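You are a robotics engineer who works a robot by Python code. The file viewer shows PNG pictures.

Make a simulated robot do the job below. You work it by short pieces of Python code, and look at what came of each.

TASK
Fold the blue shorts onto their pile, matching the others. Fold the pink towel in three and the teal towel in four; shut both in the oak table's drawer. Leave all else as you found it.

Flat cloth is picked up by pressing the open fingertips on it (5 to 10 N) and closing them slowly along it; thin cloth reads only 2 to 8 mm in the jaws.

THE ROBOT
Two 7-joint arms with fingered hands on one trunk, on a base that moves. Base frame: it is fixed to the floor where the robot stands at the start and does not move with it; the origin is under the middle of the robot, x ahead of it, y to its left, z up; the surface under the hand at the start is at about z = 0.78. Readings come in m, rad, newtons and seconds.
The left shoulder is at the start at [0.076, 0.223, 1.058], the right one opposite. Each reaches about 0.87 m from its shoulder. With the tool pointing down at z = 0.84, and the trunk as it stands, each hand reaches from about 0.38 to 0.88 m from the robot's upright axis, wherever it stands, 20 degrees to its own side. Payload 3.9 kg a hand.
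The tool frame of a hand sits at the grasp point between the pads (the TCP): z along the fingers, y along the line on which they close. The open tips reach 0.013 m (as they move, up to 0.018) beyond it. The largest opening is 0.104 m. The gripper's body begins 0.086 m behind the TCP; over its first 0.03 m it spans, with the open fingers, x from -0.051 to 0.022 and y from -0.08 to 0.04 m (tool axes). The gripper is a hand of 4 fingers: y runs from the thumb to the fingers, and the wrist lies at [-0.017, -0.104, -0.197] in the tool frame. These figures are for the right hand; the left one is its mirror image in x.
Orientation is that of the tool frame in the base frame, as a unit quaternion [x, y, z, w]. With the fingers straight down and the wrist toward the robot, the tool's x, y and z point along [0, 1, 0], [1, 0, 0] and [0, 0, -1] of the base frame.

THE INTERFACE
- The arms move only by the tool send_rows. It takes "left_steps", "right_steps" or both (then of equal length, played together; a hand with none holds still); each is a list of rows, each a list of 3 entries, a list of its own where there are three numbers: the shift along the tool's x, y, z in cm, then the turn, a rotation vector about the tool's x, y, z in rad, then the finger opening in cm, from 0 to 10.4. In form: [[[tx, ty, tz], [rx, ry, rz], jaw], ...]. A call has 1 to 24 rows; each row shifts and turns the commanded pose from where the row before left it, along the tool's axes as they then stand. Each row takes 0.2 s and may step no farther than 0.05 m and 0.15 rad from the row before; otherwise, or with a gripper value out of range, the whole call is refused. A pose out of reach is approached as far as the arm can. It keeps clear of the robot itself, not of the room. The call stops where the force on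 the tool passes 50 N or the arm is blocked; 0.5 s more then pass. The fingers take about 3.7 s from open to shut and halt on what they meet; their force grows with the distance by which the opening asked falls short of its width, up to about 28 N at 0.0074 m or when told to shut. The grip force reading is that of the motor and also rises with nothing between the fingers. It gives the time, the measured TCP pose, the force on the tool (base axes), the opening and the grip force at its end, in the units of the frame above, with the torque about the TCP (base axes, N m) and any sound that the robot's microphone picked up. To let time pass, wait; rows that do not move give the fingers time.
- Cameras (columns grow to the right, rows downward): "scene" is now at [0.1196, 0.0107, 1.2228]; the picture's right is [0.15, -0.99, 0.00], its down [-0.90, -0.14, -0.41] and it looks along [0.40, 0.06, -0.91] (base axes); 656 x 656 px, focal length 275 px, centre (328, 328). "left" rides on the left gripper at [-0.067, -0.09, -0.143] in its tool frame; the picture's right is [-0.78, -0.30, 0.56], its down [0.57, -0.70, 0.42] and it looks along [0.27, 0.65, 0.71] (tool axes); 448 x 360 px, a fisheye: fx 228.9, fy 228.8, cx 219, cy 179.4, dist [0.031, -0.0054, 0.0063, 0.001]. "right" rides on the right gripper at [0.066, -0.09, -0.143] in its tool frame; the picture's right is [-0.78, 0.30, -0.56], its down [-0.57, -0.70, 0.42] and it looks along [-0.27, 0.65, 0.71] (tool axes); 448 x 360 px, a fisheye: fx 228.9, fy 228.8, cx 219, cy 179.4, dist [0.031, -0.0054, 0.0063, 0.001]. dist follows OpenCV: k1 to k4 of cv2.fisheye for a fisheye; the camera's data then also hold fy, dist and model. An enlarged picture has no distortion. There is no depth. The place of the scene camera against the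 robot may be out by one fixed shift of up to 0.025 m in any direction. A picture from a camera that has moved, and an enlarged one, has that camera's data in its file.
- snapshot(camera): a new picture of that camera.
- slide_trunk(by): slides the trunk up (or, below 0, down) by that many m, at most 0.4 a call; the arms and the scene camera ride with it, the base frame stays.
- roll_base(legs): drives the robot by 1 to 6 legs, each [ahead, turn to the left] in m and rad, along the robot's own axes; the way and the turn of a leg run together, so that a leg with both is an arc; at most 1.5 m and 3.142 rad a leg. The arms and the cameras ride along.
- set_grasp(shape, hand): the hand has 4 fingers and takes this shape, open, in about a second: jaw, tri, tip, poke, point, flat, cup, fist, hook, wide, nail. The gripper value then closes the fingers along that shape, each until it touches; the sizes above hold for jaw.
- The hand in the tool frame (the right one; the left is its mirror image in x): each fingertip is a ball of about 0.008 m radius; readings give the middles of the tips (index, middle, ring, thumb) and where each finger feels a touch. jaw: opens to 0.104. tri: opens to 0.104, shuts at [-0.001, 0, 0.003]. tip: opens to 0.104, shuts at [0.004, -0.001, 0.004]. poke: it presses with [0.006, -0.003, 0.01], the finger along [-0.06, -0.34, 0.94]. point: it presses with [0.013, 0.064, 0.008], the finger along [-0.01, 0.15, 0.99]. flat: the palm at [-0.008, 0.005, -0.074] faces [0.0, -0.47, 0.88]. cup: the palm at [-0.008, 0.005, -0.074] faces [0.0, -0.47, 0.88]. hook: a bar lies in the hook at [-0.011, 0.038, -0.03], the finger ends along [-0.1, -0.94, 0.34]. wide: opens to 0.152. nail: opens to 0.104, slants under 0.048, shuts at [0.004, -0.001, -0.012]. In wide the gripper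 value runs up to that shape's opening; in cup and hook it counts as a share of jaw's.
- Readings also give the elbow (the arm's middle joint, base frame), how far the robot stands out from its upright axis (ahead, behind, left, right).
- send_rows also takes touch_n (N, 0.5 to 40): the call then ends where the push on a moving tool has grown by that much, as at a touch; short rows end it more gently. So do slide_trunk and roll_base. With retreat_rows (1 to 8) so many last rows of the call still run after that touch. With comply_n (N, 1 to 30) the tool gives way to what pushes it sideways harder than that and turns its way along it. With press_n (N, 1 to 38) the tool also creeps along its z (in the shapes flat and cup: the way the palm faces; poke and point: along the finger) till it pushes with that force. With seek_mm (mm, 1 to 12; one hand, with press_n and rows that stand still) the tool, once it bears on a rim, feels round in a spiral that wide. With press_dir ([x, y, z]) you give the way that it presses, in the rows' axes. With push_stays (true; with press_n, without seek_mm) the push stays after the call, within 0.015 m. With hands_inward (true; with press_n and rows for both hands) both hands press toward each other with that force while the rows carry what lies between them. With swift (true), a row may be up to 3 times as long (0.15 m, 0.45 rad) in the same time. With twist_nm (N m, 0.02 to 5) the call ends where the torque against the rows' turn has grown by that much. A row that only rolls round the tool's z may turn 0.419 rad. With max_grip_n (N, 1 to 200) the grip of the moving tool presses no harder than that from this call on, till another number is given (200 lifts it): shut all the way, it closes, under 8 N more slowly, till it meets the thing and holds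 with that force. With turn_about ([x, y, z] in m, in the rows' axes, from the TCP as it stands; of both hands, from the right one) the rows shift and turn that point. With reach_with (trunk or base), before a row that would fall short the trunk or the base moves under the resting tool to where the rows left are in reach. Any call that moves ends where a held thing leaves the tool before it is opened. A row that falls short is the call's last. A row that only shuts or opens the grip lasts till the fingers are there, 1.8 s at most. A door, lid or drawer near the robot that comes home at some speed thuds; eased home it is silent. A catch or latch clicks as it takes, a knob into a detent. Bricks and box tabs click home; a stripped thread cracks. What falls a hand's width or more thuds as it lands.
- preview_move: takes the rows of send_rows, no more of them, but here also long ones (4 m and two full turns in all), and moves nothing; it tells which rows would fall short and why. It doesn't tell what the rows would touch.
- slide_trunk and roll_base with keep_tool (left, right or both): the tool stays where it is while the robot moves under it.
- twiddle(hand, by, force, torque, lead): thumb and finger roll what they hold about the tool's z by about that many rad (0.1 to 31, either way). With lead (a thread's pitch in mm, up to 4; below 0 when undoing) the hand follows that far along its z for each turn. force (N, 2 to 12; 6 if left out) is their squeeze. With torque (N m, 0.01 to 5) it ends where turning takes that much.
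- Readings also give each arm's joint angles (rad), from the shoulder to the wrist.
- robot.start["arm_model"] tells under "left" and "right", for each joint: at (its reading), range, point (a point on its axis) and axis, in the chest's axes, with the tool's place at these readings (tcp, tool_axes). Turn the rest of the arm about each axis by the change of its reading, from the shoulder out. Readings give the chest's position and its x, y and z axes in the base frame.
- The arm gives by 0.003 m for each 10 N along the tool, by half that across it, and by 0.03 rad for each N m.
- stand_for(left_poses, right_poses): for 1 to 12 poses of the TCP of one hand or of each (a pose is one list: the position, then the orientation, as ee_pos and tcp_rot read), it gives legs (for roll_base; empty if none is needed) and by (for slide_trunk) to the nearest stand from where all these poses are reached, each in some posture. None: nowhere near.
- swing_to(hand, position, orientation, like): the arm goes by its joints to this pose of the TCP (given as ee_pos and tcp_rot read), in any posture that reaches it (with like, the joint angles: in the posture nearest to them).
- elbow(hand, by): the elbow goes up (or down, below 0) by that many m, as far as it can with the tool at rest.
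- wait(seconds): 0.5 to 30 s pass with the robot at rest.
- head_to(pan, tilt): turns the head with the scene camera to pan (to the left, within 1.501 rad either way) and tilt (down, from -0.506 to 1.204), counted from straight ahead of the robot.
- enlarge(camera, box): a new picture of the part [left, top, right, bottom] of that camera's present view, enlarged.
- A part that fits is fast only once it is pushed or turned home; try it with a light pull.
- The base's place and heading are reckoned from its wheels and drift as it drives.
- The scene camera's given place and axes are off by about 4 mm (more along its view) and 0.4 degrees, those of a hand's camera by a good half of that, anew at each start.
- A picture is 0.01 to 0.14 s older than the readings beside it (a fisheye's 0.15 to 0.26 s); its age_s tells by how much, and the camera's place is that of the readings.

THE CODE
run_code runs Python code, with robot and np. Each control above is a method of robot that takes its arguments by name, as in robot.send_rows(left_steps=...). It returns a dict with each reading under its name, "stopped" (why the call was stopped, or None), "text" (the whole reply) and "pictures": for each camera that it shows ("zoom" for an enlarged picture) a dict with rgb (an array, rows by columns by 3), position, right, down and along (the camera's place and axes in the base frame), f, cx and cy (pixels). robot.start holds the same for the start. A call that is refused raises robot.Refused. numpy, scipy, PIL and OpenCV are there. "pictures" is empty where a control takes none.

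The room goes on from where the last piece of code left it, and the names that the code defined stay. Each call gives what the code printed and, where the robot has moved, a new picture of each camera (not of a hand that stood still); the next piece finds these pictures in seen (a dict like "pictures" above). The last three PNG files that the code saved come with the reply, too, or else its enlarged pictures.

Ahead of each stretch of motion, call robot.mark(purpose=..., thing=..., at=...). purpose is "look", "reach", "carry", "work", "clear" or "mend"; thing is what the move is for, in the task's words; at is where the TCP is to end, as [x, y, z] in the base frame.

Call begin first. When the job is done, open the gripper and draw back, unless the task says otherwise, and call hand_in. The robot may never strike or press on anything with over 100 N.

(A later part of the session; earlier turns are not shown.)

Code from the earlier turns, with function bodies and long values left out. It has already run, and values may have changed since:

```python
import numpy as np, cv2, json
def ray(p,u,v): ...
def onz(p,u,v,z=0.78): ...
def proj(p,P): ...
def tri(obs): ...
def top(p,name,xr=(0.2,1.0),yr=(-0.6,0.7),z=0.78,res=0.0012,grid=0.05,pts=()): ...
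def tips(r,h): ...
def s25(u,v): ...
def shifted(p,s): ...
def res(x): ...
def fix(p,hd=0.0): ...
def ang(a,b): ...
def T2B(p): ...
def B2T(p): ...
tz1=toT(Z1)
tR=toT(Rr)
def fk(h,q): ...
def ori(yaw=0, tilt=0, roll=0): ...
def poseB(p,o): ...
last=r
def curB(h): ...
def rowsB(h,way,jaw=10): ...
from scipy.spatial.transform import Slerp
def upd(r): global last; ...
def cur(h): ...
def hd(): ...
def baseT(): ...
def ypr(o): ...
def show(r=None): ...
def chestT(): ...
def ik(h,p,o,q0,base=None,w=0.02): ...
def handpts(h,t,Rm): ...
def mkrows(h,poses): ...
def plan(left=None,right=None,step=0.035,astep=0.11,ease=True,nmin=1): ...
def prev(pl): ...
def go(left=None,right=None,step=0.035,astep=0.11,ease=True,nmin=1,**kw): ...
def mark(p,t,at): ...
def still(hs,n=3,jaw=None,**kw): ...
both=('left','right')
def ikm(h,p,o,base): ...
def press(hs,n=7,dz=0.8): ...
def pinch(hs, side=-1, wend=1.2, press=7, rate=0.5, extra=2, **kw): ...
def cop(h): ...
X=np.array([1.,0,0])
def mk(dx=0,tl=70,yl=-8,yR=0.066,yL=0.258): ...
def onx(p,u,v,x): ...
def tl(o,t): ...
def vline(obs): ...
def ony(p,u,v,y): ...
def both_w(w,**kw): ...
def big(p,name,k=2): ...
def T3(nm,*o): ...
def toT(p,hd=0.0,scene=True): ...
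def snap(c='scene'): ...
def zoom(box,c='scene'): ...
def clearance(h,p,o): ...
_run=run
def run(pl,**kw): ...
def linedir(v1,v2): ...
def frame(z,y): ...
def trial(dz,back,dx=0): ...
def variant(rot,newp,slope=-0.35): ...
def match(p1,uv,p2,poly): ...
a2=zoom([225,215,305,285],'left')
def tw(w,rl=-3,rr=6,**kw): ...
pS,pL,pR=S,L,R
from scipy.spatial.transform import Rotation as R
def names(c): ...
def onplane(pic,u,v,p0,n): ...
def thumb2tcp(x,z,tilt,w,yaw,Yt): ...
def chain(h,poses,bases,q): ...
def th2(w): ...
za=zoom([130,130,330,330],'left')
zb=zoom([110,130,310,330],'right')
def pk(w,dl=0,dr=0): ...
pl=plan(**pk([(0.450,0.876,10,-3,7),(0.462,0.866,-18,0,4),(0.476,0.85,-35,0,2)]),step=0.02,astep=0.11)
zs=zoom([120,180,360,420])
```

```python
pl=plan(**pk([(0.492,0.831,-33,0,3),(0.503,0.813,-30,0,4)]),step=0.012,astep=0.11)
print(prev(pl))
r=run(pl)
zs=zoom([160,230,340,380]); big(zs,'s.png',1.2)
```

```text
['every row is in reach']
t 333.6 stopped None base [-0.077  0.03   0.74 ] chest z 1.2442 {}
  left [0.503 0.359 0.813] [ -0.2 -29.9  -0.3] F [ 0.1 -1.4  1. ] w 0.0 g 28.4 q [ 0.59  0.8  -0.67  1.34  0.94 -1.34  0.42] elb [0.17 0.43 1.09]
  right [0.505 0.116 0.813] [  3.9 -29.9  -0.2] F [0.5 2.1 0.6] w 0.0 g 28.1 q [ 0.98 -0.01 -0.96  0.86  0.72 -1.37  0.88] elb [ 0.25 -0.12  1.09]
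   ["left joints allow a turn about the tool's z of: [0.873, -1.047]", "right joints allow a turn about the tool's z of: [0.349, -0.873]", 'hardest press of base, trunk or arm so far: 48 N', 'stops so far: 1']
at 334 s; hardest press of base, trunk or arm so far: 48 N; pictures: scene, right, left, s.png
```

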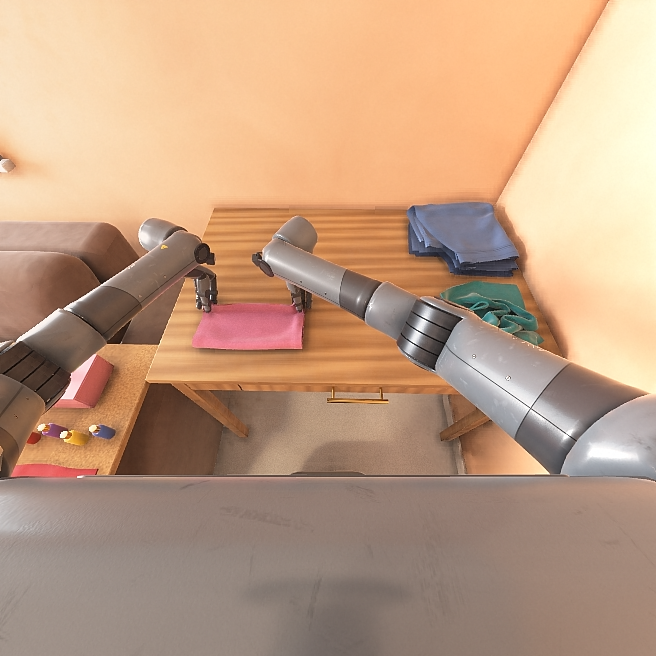

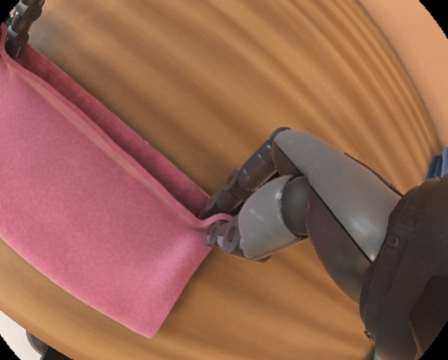

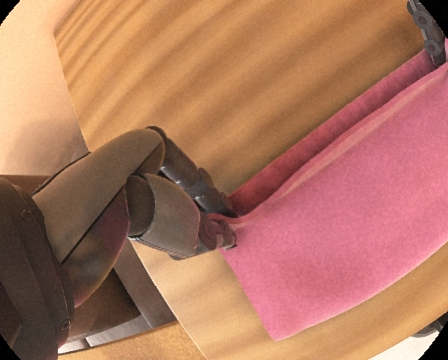

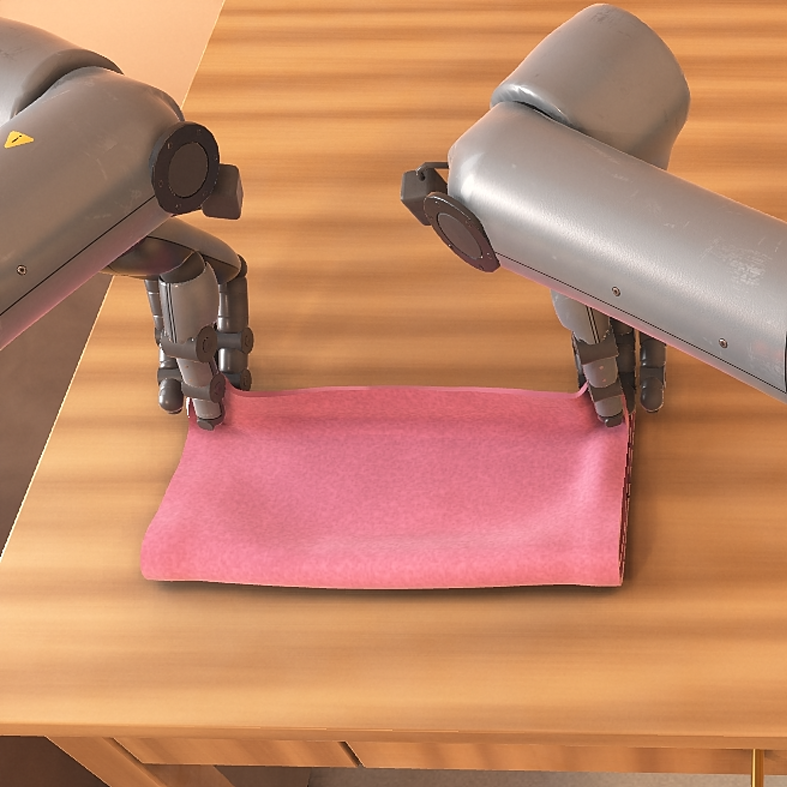

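```python
mark('clear','pink towel',[0.52,0.116,0.90])
def pk2(w):
    return dict(left=[((x,0.359,z),ori(0,t,0),j) for x,z,t,j in w],right=[((x,0.116,z),ori(4,t,0),j) for x,z,t,j in w])
pl=plan(**pk2([(0.510,0.818,-27,1.6),(0.520,0.822,-20,3.4),(0.527,0.828,-14,4.6)]),step=0.004,astep=0.05,ease=False)
print(prev(pl),len(pl['left_steps']) if 'left_steps' in pl else pl.keys())
r=run(pl,quiet=True)
pl=plan(**pk2([(0.53,0.85,-6,4.6),(0.525,0.90,8,4.6)]),step=0.025)
r=run(pl)
zs=zoom([160,230,340,380]); big(zs,'s.png',1.2)
top(zs,'t.png',xr=(0.3,0.62),yr=(0.04,0.44),z=0.79,res=0.0005)
```

```text
['every row is in reach'] dict_keys(['left', 'right'])
t 337.1 stopped None base [-0.077  0.03   0.74 ] chest z 1.2435 {}
  left [0.524 0.36  0.899] [-0.1  7.8  0.3] F [ 0.6  0.3 -0.4] w 0.0457 g 0.1 q [ 0.18  0.99 -0.46  1.87  0.46 -0.89  0.73] elb [0.06 0.49 1.08]
  right [0.525 0.116 0.9  ] [3.9 8.3 0.2] F [-0.1  0.1  0.1] w 0.0455 g 0.1 q [ 0.78  0.27 -1.11  1.52  0.06 -1.31  1.27] elb [ 0.22 -0.21  1.05]
   ["left joints allow a turn about the tool's z of: [3.491, -1.92]", "right joints allow a turn about the tool's z of: [1.047, -2.269]", 'hardest press of base, trunk or arm so far: 48 N', 'stops so far: 1']
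at 337 s; hardest press of base, trunk or arm so far: 48 N; pictures: scene, right, left, s.png, t.png
```

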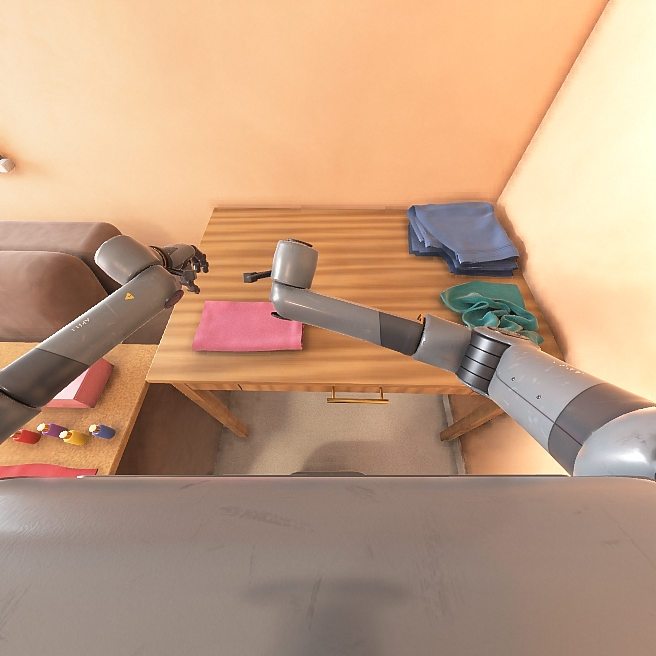

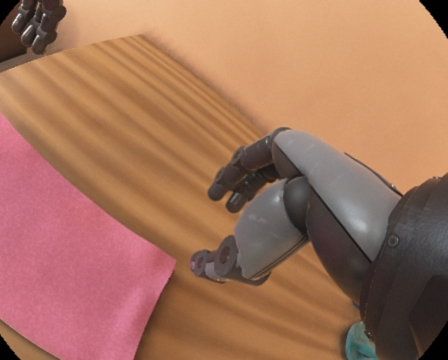

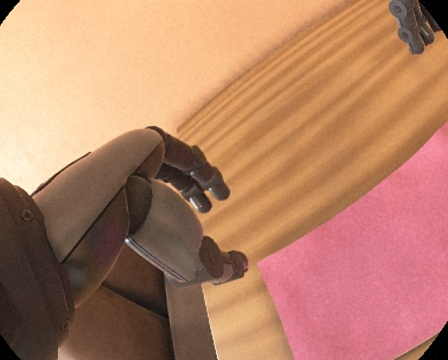

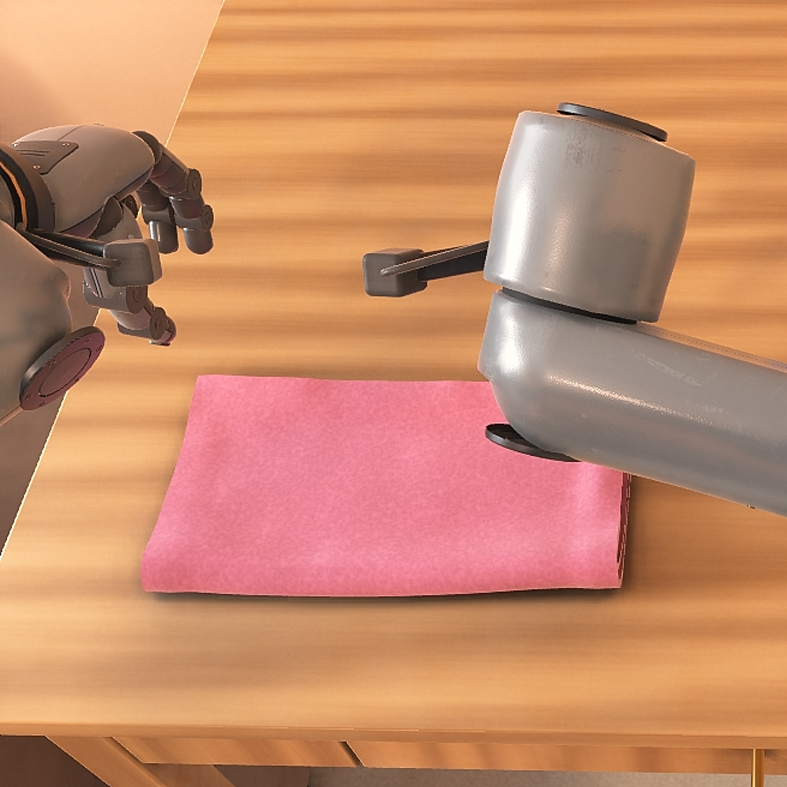

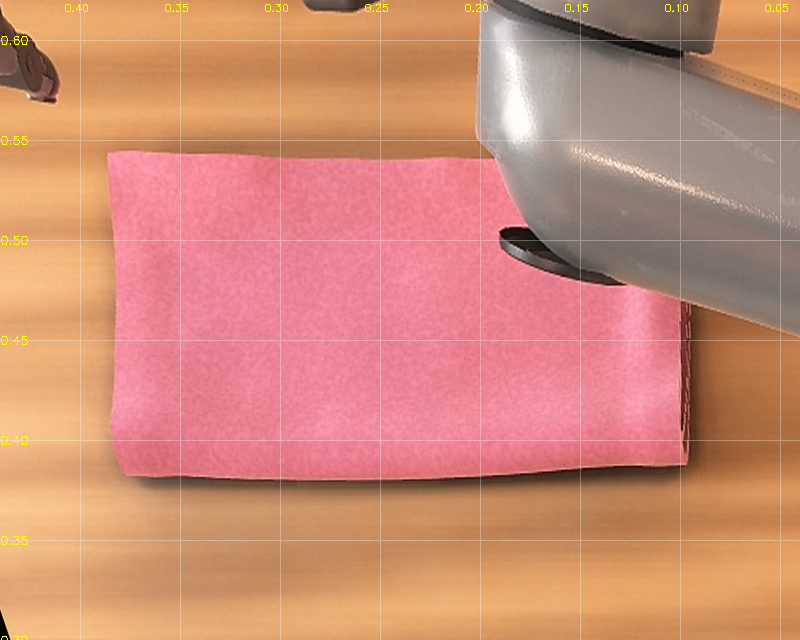

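```python
z1=zoom([425,255,560,370]); big(z1,'s.png',1.5)
top(pS,'t.png',xr=(0.3,0.7),yr=(-0.6,-0.2),z=0.8,res=0.0005)
print(z1['position'],pS['position'])
```

```text
[0.05042139 0.02523474 1.4194    ] [-0.06583435  0.02340748  1.3627    ]
at 337 s; hardest press of base, trunk or arm so far: 48 N; pictures: s.png, t.png
```

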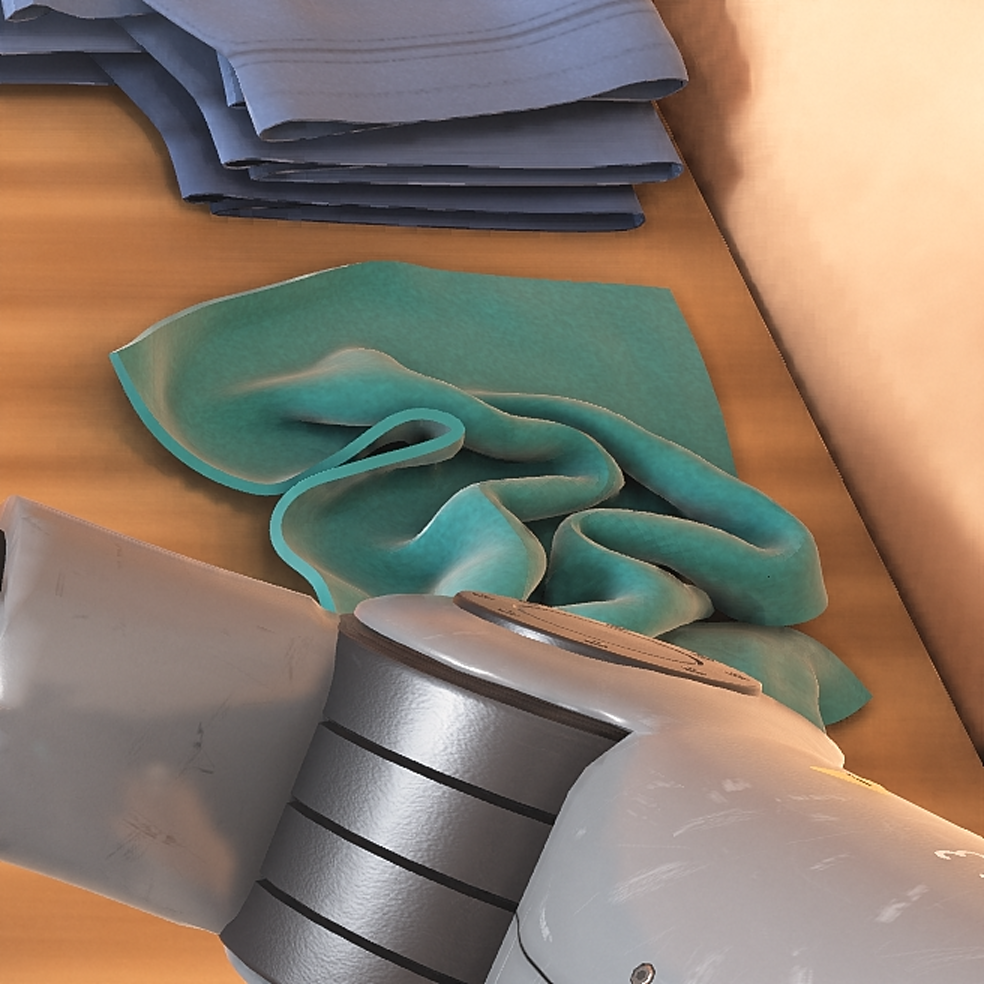

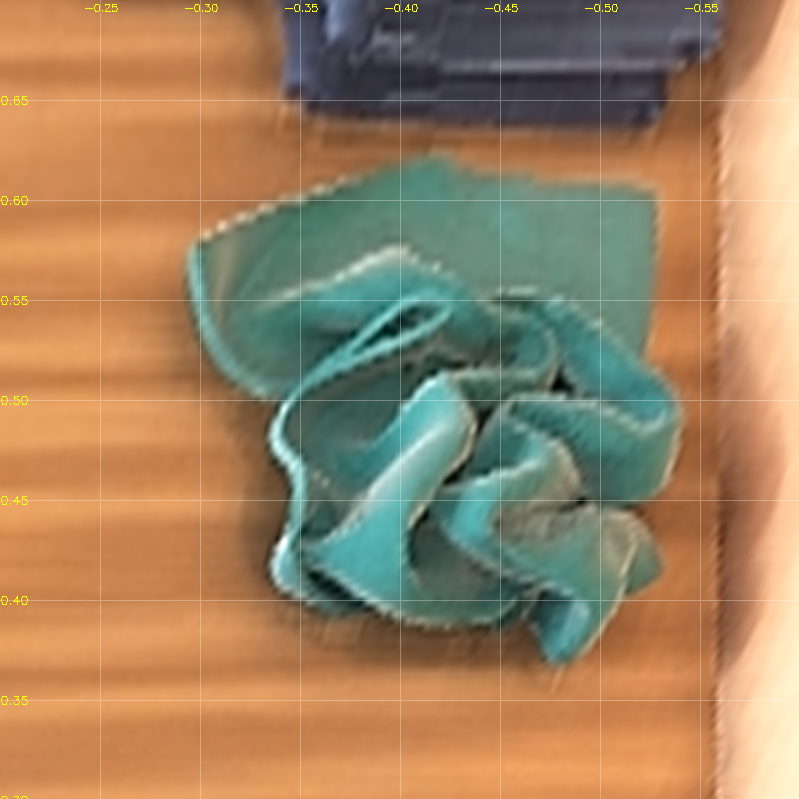

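```python
zb=zoom([325,285,400,360],'right'); big(zb,'b.png',1.5)
```

```text
at 337 s; hardest press of base, trunk or arm so far: 48 N; pictures: b.png
```

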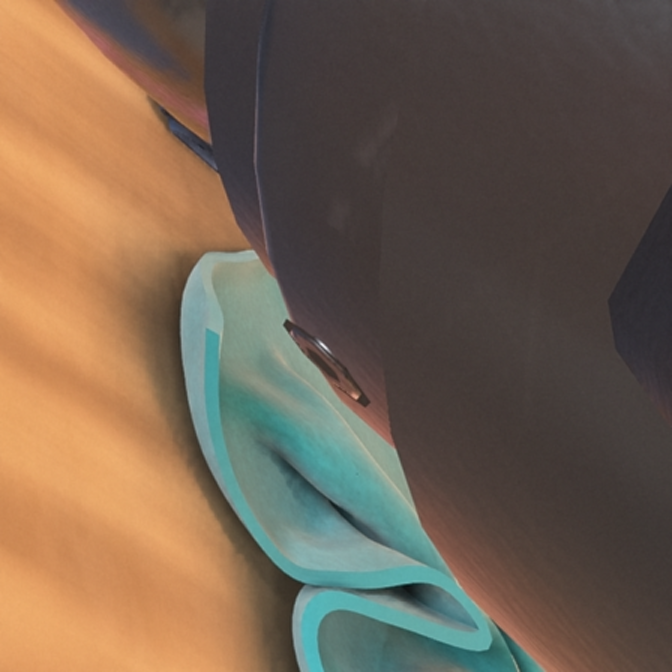

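```python
T3('A',(z1,115/1.5,354/1.5),(zb,212/1.5,331/1.5))
T3('loop',(z1,458/1.5,432/1.5),(zb,484/1.5,638/1.5))
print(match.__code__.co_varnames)
def tri_curve(p1,uvs,p2,poly):
    # for each point in p1 find the point on polyline in p2 with the least ray distance
    poly=np.array(poly,float); dense=np.concatenate([np.linspace(poly[i],poly[i+1],30) for i in range(len(poly)-1)])
    for u,v in uvs:
        best=None
        for a_,b_ in dense:
            P,e=tri([(p1,u,v),(p2,a_,b_)])[:2]
            e=np.max(np.abs(e))
            if best is None or e<best[0]: best=(e,P,(a_,b_))
        print(np.round(best[1],3),round(best[0],4),np.round(best[2]))
print('long hem')
tri_curve(z1,np.array([(135,400),(170,443),(215,474),(270,490),(330,468),(380,430)])/1.5,zb,np.array([(212,331),(211,390),(225,460),(255,530),(300,573),(350,582),(420,573),(460,600)])/1.5)
print('short hem')
tri_curve(z1,np.array([(160,322),(210,302),(270,285)])/1.5,zb,np.array([(212,331),(214,305),(207,280),(207,260),(255,255)])/1.5)
```

```text
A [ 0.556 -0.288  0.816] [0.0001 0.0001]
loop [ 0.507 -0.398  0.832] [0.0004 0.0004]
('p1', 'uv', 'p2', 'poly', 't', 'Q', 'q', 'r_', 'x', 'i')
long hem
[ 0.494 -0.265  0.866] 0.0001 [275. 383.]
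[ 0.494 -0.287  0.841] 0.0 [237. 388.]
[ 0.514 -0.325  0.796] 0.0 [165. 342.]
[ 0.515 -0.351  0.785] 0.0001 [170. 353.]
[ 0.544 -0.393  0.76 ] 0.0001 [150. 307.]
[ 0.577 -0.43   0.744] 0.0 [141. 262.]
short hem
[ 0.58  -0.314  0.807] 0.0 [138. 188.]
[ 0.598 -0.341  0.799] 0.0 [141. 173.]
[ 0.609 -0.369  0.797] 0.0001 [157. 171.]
at 337 s; hardest press of base, trunk or arm so far: 48 N; pictures: none, as the robot has not moved
```

```python
cands=[]
for k,v in list(globals().items()):
    if isinstance(v,dict) and 'rgb' in v and 'position' in v:
        try:
            uv=np.array(proj(v,np.array([0.41,-0.345,0.8]))).ravel(); H,W=v['rgb'].shape[:2]
            d=np.linalg.norm(np.array(v['position'])-[0.41,-0.345,0.8])
            if 0<uv[0]<W and 0<uv[1]<H:
                c=v['rgb'][int(uv[1]),int(uv[0])]
                print(k,np.round(uv),round(v['f']/d),np.round(v['position'],2),c)
        except Exception as e: print(k,'err',e)
```

```text
z1 [230. 469.] 1660 [0.05 0.03 1.42] [71 70 71]
s0 [551. 300.] 441 [0.11 0.   1.22] [207 135  80]
t0 [483. 260.] 451 [ 0.11 -0.02  1.22] [44 67 57]
tz1 [338. 566.] 1346 [ 0.11 -0.02  1.22] [59 93 85]
tR [166. 341.] 827 [ 0.44 -0.24  1.05] [58 92 83]
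cl [248. 160.] 277 [0.46 0.21 1.41] [106 119 110]
sc [404. 317.] 366 [ 0.08 -0.02  1.39] [54 76 66]
zt [275. 536.] 1842 [ 0.39 -0.12  1.39] [82 70 57]
zq2 [610. 355.] 2003 [ 0.08 -0.02  1.39] [57 72 64]
ql_ [328.  40.] 511 [ 0.42 -0.11  1.12] [48 54 50]
qr_ [311. 208.] 609 [ 0.43 -0.27  1.12] [67 96 85]
zq3 [653. 341.] 2404 [ 0.08 -0.02  1.39] [60 74 62]
pR [375. 308.] 363 [0.02 0.14 0.7 ] [42 39 39]
a2 [147. 264.] 1622 [0.44 0.19 1.25] [ 87 155 161]
a0 [180. 325.] 969 [0.41 0.1  1.23] [106 174 173]
S [469. 293.] 334 [-0.07  0.02  1.36] [ 99 156 154]
pS [469. 293.] 334 [-0.07  0.02  1.36] [ 99 156 154]
at 337 s; hardest press of base, trunk or arm so far: 48 N; pictures: none, as the robot has not moved
```

```python
big(tz1,'a.png',1.4); big(tR,'b.png',2); big(a2,'c.png',2)
```

```text
at 337 s; hardest press of base, trunk or arm so far: 48 N; pictures: a.png, b.png, c.png
```

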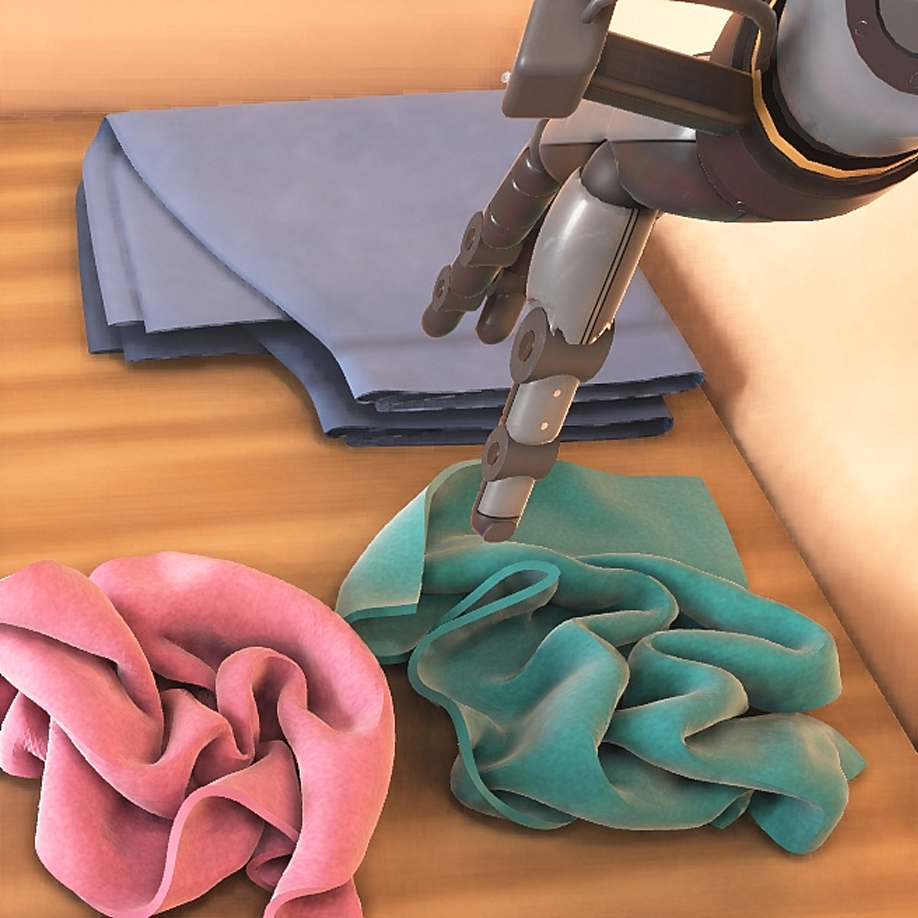

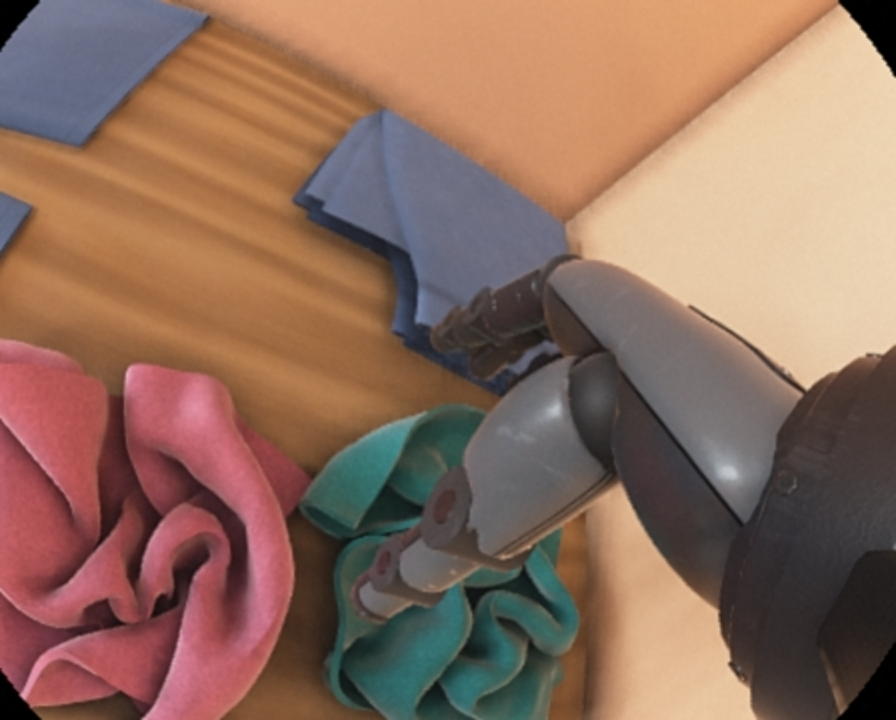

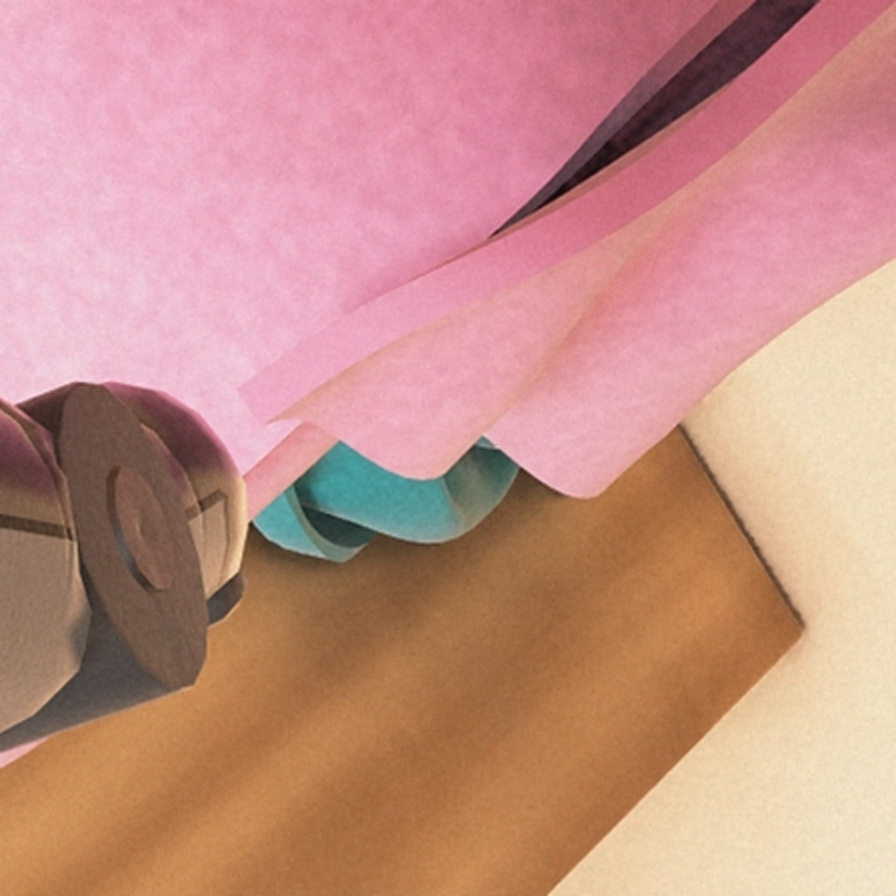

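```python
def qnow(h): return np.array(last[h+'_joint angles'])
def follow(h,poses,base=None,q=None,n=6,verbose=True):
    q=qnow(h) if q is None else q
    p0,o0_=cur(h) if not isinstance(poses,tuple) else poses[0]
    for p,o in (poses if not isinstance(poses,tuple) else poses[1:]):
        sl=Slerp([0,1],R.concatenate([o0_,o])); worst=0
        for t in np.linspace(0,1,n+1)[1:]:
            q,e,ea,pts=ik(h,p0+(np.array(p)-p0)*t,sl(t),q,base=base); worst=max(worst,e+ea*0.1)
        if verbose: print('  ',h[0],np.round(p,3),np.round(ypr(o)),'err %.3f %.2f worst %.3f'%(e,ea,worst),np.round(q,2),'elb',np.round(pts[3],2))
        p0,o0_=np.array(p),o
    return q
for yaw,t in [(-70,45),(-90,45),(-105,45),(-90,30),(-110,30)]:
    follow('right',[((0.54,-0.1,0.9),ori(yaw/2,t/2,0)),((0.552,-0.305,0.808),ori(yaw,t,0))])
```

```text
r [ 0.54 -0.1   0.9 ] [-35.  22.   0.] err 0.000 0.00 worst 0.000 [ 0.57  0.49 -1.01  1.64 -0.29 -1.63  1.67] elb [ 0.18 -0.29  1.03]
   r [ 0.552 -0.305  0.808] [-70.  45.   0.] err 0.000 0.00 worst 0.000 [ 0.61  0.37 -1.07  0.83 -0.44 -1.69  2.18] elb [ 0.19 -0.25  1.03]
   r [ 0.54 -0.1   0.9 ] [-45.  22.   0.] err 0.000 0.00 worst 0.000 [ 0.61  0.4  -1.    1.52 -0.29 -1.76  1.75] elb [ 0.19 -0.26  1.03]
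   r [ 0.552 -0.305  0.808] [-90.  45.   0.] err 0.002 0.04 worst 0.006 [ 1.01  0.11 -2.13  0.34  0.94 -1.69  2.44] elb [ 0.24 -0.16  1.07]
   r [ 0.54 -0.1   0.9 ] [-52.  22.   0.] err 0.000 0.00 worst 0.000 [ 0.65  0.33 -0.99  1.43 -0.28 -1.85  1.81] elb [ 0.2  -0.24  1.03]
   r [ 0.552 -0.305  0.808] [-105.   45.    0.] err 0.009 0.20 worst 0.029 [ 1.12  0.08 -2.51  0.36  1.52 -1.65  2.5 ] elb [ 0.26 -0.15  1.09]
   r [ 0.54 -0.1   0.9 ] [-45.  15.   0.] err 0.000 0.00 worst 0.000 [ 0.61  0.4  -0.93  1.56 -0.17 -1.76  1.7 ] elb [ 0.19 -0.26  1.03]
   r [ 0.552 -0.305  0.808] [-90.  30.   0.] err 0.000 0.00 worst 0.000 [ 0.77  0.24 -0.9   0.61 -0.14 -1.75  2.19] elb [ 0.22 -0.21  1.05]
   r [ 0.54 -0.1   0.9 ] [-55.  15.  -0.] err 0.000 0.00 worst 0.000 [ 0.65  0.31 -0.91  1.44 -0.17 -1.87  1.79] elb [ 0.2  -0.23  1.03]
   r [ 0.552 -0.305  0.808] [-110.   30.   -0.] err 0.005 0.12 worst 0.017 [ 1.15  0.16 -2.16  0.36  1.41 -1.65  2.49] elb [ 0.27 -0.16  1.11]
at 337 s; hardest press of base, trunk or arm so far: 48 N; pictures: none, as the robot has not moved
```

```python
for b in [[0.05,0.03,0.7,1.244],[0.12,0.03,0.7,1.244],[0.12,0.0,-15,1.244],[0.12,0.03,0.7,1.32]]:
  print(b)
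  for yaw,t,ro in [(-95,45,0),(-110,40,0),(-95,40,15),(-95,40,-15)]:
    o_=ori(yaw,t,ro)
    follow('right',((cur('right')[0]+X*(b[0]+0.077),cur('right')[1]),((0.552,-0.305,0.808),o_)),base=b,n=12)
    print('      z',np.round(o_.apply([0,0,1]),2),'y',np.round(o_.apply([0,1,0]),2))
```

```text
[0.05, 0.03, 0.7, 1.244]
   r [ 0.552 -0.305  0.808] [-95.  45.   0.] err 0.000 0.00 worst 0.000 [ 0.32  0.08 -0.42  0.92 -1.   -1.96  2.07] elb [ 0.24 -0.19  0.98]
      z [-0.06 -0.7  -0.71] y [-0.06 -0.7   0.71]
   r [ 0.552 -0.305  0.808] [-110.   40.    0.] err 0.000 0.00 worst 0.000 [ 0.5  -0.11  0.04  0.69 -1.2  -1.96  2.13] elb [ 0.29 -0.15  1.  ]
      z [-0.22 -0.6  -0.77] y [-0.26 -0.72  0.64]
   r [ 0.552 -0.305  0.808] [-95.  40.  15.] err 0.000 0.00 worst 0.000 [ 0.24  0.35 -0.76  1.24 -0.72 -1.96  2.28] elb [ 0.22 -0.27  0.98]
      z [ 0.2  -0.64 -0.74] y [-0.07 -0.76  0.64]
   r [ 0.552 -0.305  0.808] [-95.  40. -15.] err 0.000 0.00 worst 0.000 [ 0.49 -0.07 -0.06  0.7  -1.14 -1.96  1.92] elb [ 0.28 -0.15  1.  ]
      z [-0.31 -0.6  -0.74] y [-0.07 -0.76  0.64]
[0.12, 0.03, 0.7, 1.244]
   r [ 0.552 -0.305  0.808] [-95.  45.   0.] err 0.000 0.00 worst 0.000 [ 0.06  0.05 -0.38  1.2  -1.19 -1.96  2.  ] elb [ 0.24 -0.2   0.96]
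      z [-0.06 -0.7  -0.71] y [-0.06 -0.7   0.71]
   r [ 0.552 -0.305  0.808] [-110.   40.    0.] err 0.000 0.00 worst 0.000 [ 0.2  -0.18  0.    1.07 -1.35 -1.96  2.02] elb [ 0.27 -0.14  0.97]
      z [-0.22 -0.6  -0.77] y [-0.26 -0.72  0.64]
   r [ 0.552 -0.305  0.808] [-95.  40.  15.] err 0.000 0.00 worst 0.000 [-0.01  0.33 -0.67  1.45 -0.92 -1.96  2.23] elb [ 0.21 -0.27  0.96]
      z [ 0.2  -0.64 -0.74] y [-0.07 -0.76  0.64]
   r [ 0.552 -0.305  0.808] [-95.  40. -15.] err 0.000 0.00 worst 0.000 [ 0.19 -0.13 -0.07  1.07 -1.32 -1.96  1.8 ] elb [ 0.27 -0.15  0.97]
      z [-0.31 -0.6  -0.74] y [-0.07 -0.76  0.64]
[0.12, 0.0, -15, 1.244]
   r [ 0.552 -0.305  0.808] [-95.  45.   0.] err 0.000 0.00 worst 0.000 [ 0.29 -0.14 -0.58  0.87 -1.18 -1.96  2.07] elb [ 0.25 -0.2   0.98]
      z [-0.06 -0.7  -0.71] y [-0.06 -0.7   0.71]
   r [ 0.552 -0.305  0.808] [-110.   40.    0.] err 0.001 0.02 worst 0.002 [ 0.43 -0.35 -0.12  0.68 -1.37 -1.96  2.15] elb [ 0.28 -0.16  1.01]
      z [-0.22 -0.6  -0.77] y [-0.26 -0.72  0.64]
   r [ 0.552 -0.305  0.808] [-95.  40.  15.] err 0.000 0.00 worst 0.000 [ 0.25  0.14 -0.93  1.2  -0.89 -1.96  2.24] elb [ 0.22 -0.27  0.97]
      z [ 0.2  -0.64 -0.74] y [-0.07 -0.76  0.64]
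   r [ 0.552 -0.305  0.808] [-95.  40. -15.] err 0.000 0.00 worst 0.000 [ 0.45 -0.33 -0.16  0.66 -1.35 -1.96  1.94] elb [ 0.29 -0.16  1.01]
      z [-0.31 -0.6  -0.74] y [-0.07 -0.76  0.64]
[0.12, 0.03, 0.7, 1.32]
   r [ 0.552 -0.305  0.808] [-95.  45.   0.] err 0.000 0.00 worst 0.000 [ 0.19  0.11 -0.58  0.87 -0.87 -1.96  2.3 ] elb [ 0.28 -0.2   1.04]
      z [-0.06 -0.7  -0.71] y [-0.06 -0.7   0.71]
   r [ 0.552 -0.305  0.808] [-110.   40.    0.] err 0.000 0.00 worst 0.000 [ 0.32 -0.06 -0.19  0.71 -0.98 -1.96  2.32] elb [ 0.31 -0.16  1.05]
      z [-0.22 -0.6  -0.77] y [-0.26 -0.72  0.64]
   r [ 0.552 -0.305  0.808] [-95.  40.  15.] err 0.000 0.00 worst 0.000 [ 0.14  0.38 -0.93  1.18 -0.6  -1.96  2.53] elb [ 0.26 -0.28  1.05]
      z [ 0.2  -0.64 -0.74] y [-0.07 -0.76  0.64]
   r [ 0.552 -0.305  0.808] [-95.  40. -15.] err 0.000 0.00 worst 0.000 [ 0.31 -0.03 -0.28  0.71 -0.94 -1.96  2.11] elb [ 0.31 -0.17  1.05]
      z [-0.31 -0.6  -0.74] y [-0.07 -0.76  0.64]
at 337 s; hardest press of base, trunk or arm so far: 48 N; pictures: none, as the robot has not moved
```

```python
mark('reach','teal towel raised corner',[0.553,-0.31,0.812])
show(robot.roll_base(legs=[[0.16,0]]))
oA=ori(-98,47,0)
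def thumbT(pt,o,w): return np.array(pt)+o.apply([0,w/200+0.008,-0.002])
hov=thumbT((0.562,-0.245,0.815),oA,4)
pl=plan(right=[((0.62,-0.05,0.89),ori(-45,25,0),4),((0.572,-0.20,0.865),ori(-88,43,0),4),(hov,oA,4)],
        left=[((0.62,0.34,0.93),ori(-10,25,0),4),((0.56,0.31,0.96),ori(-20,42,0),4),((0.54,0.30,0.97),ori(-22,48,0),4)],step=0.035,astep=0.11)
print(prev(pl),len(pl['right']))
```

```text
t 339.1 stopped None base [0.084 0.032 0.281] chest z 1.2436 {}
  left [0.685 0.36  0.9  ] [-0.2  7.8  0.3] F [0.2 0.4 0. ] w 0.0457 g 0.1 q [ 0.19  0.99 -0.46  1.87  0.47 -0.89  0.73] elb [0.22 0.49 1.08]
  right [0.685 0.116 0.9  ] [3.9 8.2 0.2] F [-0.   0.3  0.1] w 0.0455 g 0.1 q [ 0.78  0.27 -1.11  1.52  0.06 -1.31  1.27] elb [ 0.38 -0.21  1.05]
   ['hardest press of base, trunk or arm so far: 48 N', 'stops so far: 1']
['every row is in reach'] 19
at 339 s; hardest press of base, trunk or arm so far: 48 N; pictures: scene, right, left
```

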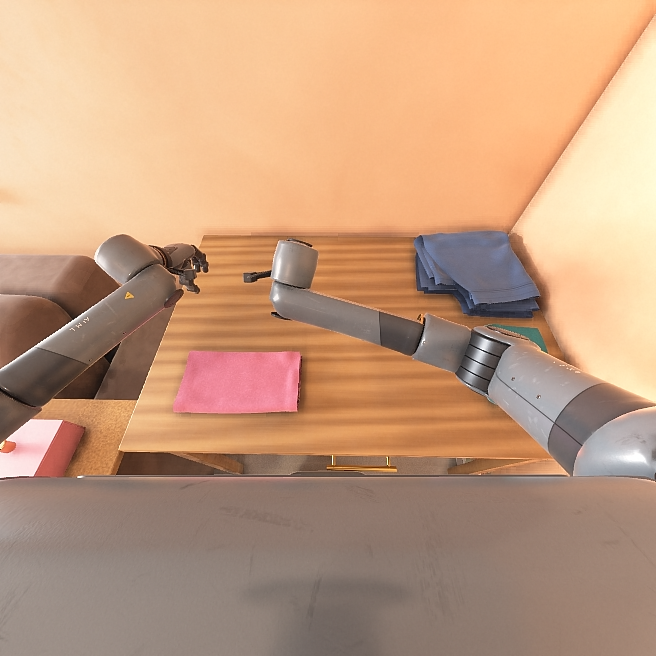

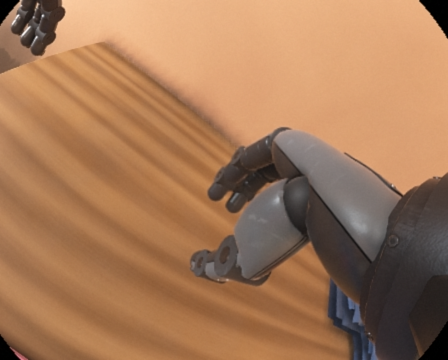

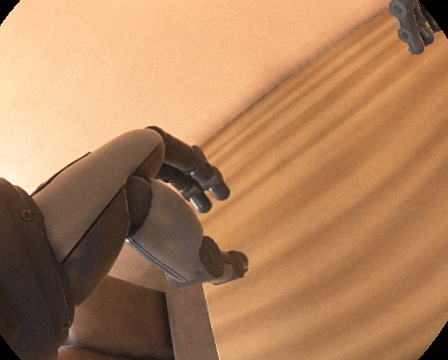

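```python
pl=plan(right=[((0.62,-0.05,0.89),ori(-45,25,0),4),((0.572,-0.20,0.865),ori(-88,43,0),4),(hov,oA,4)],step=0.035,astep=0.11)
r=run(pl)
pr=snap('right'); big(pr,'b.png',2)
z1=zoom([425,290,580,430]); big(z1,'s.png',1.5)
```

```text
t 343.2 stopped None base [0.084 0.032 0.281] chest z 1.2435 {}
  left [0.685 0.36  0.9  ] [-0.2  7.7  0.2] F [ 0.3  0.3 -0.2] w 0.0457 g 0.1 q [ 0.19  0.99 -0.46  1.87  0.47 -0.89  0.73] elb [0.22 0.49 1.08]
  right [ 0.559 -0.263  0.836] [-97.7  46.9  -0.3] F [ 0.8 -0.3  0.1] w 0.0404 g 0.0 q [ 0.26 -0.09 -0.27  1.   -1.3  -2.01  1.97] elb [ 0.26 -0.15  0.97]
   ["right joints allow a turn about the tool's z of: [0.0, -5.934]", 'hardest press of base, trunk or arm so far: 48 N', 'stops so far: 1']
at 343 s; hardest press of base, trunk or arm so far: 48 N; pictures: scene, right, b.png, s.png
```

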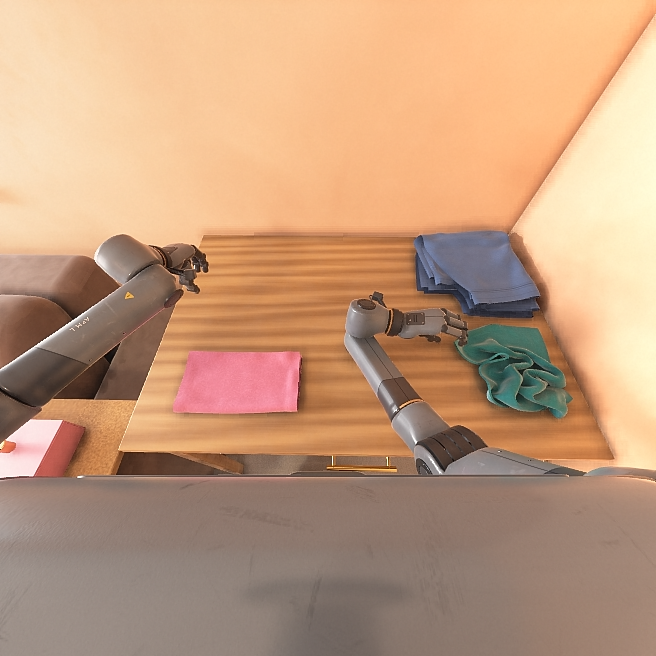

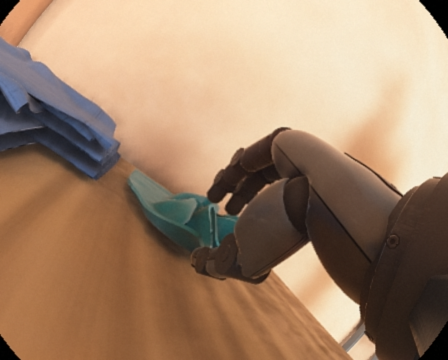

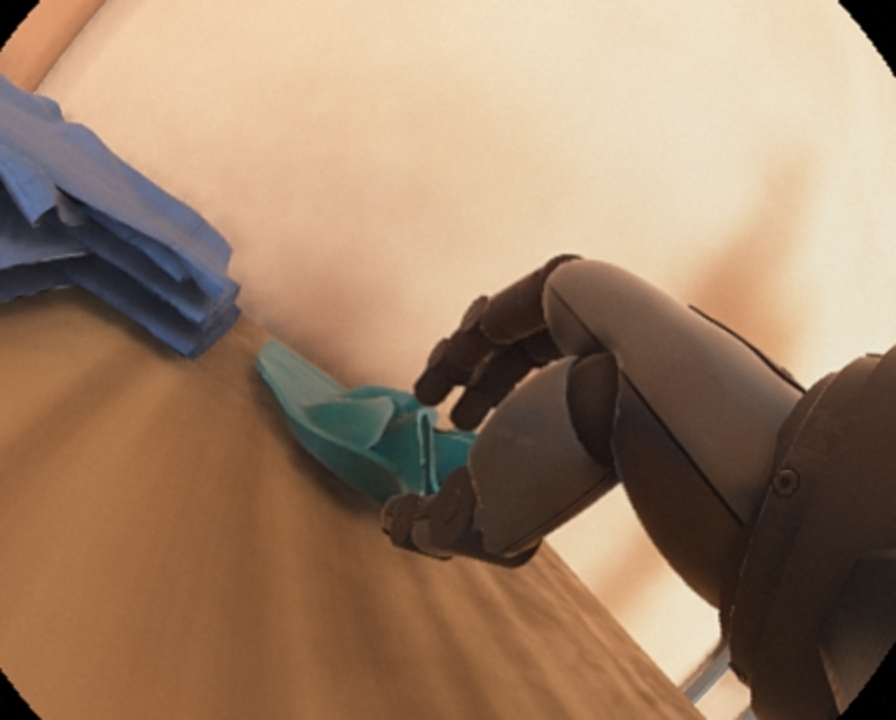

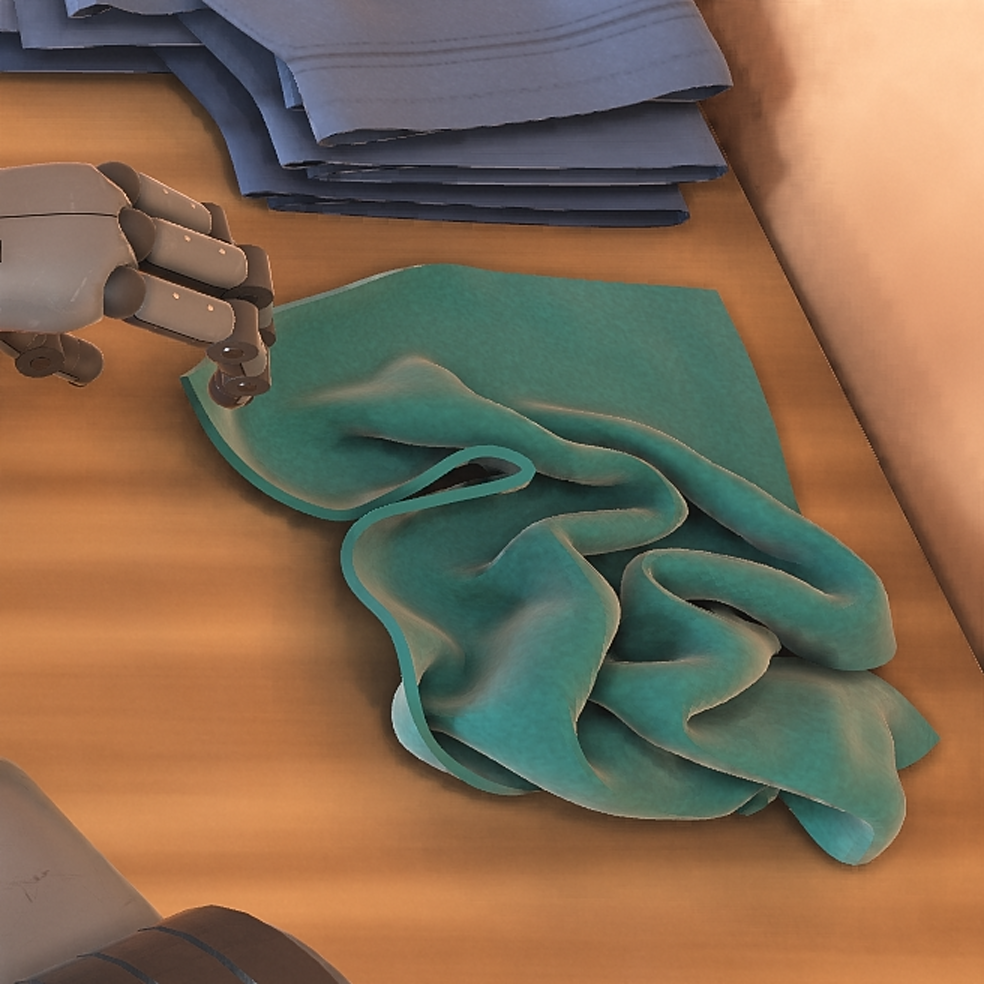

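```python
zb=zoom([120,160,250,290],'right'); big(zb,'b.png',2)
for P in [(0.556,-0.288,0.816),(0.58,-0.314,0.807),(0.598,-0.341,0.799)]:
    print(np.round(np.array(proj(zb,np.array(P))).ravel()*2),np.round(np.array(proj(z1,np.array(P))).ravel()*1.5))
def tipsT(h): return np.array([B2T(p) for p in tips(last,h)])
print(np.round(tipsT('right'),3))
for P in tipsT('right'): print(np.round(np.array(proj(zb,P)).ravel()*2),np.round(np.array(proj(z1,P)).ravel()*1.5))
```

```text
[554. 450.] [184. 382.]
[364. 350.] [226. 342.]
[233. 273.] [272. 315.]
[[ 0.565 -0.285  0.854]
 [ 0.546 -0.283  0.855]
 [ 0.525 -0.278  0.858]
 [ 0.562 -0.244  0.813]]
[671. 214.] [210. 311.]
[774. 287.] [216. 354.]
[903. 352.] [221. 399.]
[579. 623.] [ 68. 371.]
at 343 s; hardest press of base, trunk or arm so far: 48 N; pictures: b.png
```

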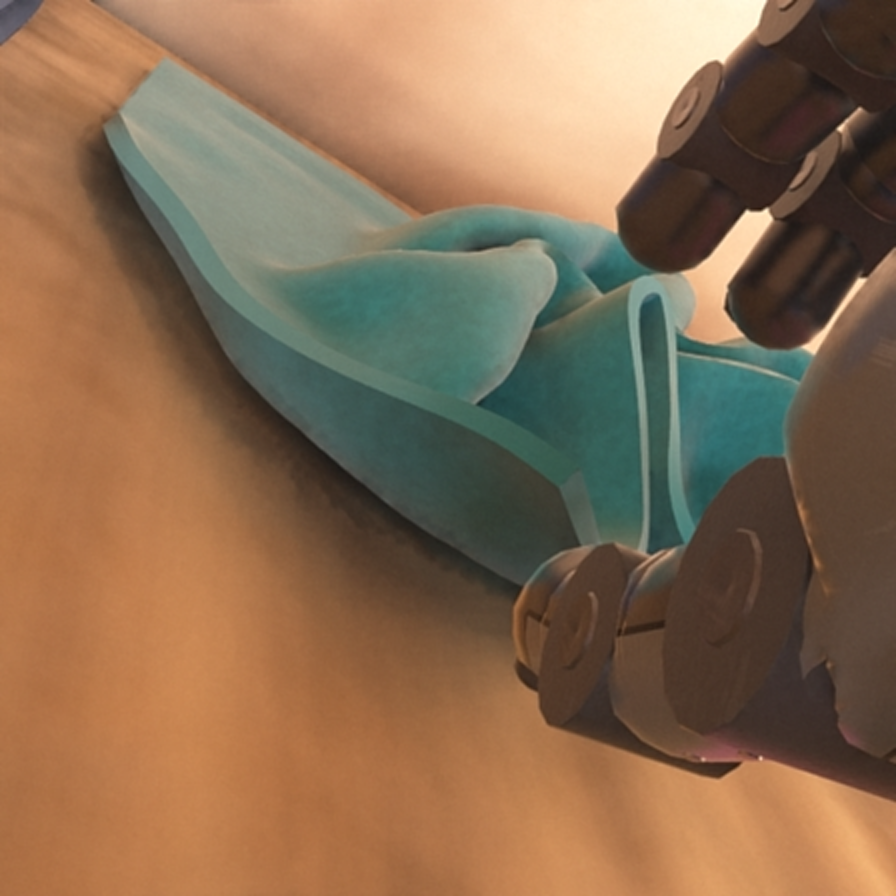

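```python
T3('A',(z1,186/1.5,377/1.5),(zb,572/2,478/2))
pl=plan(right=[(thumbT((0.558,-0.272,0.798),oA,4),oA,4),(thumbT((0.556,-0.298,0.7935),oA,3.6),oA,3.6)],step=0.01)
print(prev(pl),len(pl['right']))
r=run(pl)
zb=zoom([140,170,270,300],'right'); big(zb,'b.png',2)
z1=zoom([425,290,520,385]); big(z1,'s.png',1.2)
```

```text
A [ 0.555 -0.286  0.817] [0.0031 0.0031]
['every row is in reach'] 7
t 344.9 stopped None base [0.084 0.032 0.281] chest z 1.2435 {}
  left [0.685 0.36  0.9  ] [-0.2  7.7  0.2] F [ 0.4  0.2 -0.1] w 0.0457 g 0.1 q [ 0.19  0.99 -0.46  1.87  0.47 -0.89  0.73] elb [0.22 0.49 1.08]
  right [ 0.554 -0.315  0.814] [-98.1  47.2   0.4] F [ 1.1 -0.1  0. ] w 0.0358 g 0.0 q [ 0.22  0.02 -0.29  1.   -1.2  -1.96  2.03] elb [ 0.25 -0.18  0.97]
   ["right joints allow a turn about the tool's z of: [0.873, -5.934]", 'hardest press of base, trunk or arm so far: 48 N', 'stops so far: 1']
at 345 s; hardest press of base, trunk or arm so far: 48 N; pictures: scene, right, b.png, s.png
```

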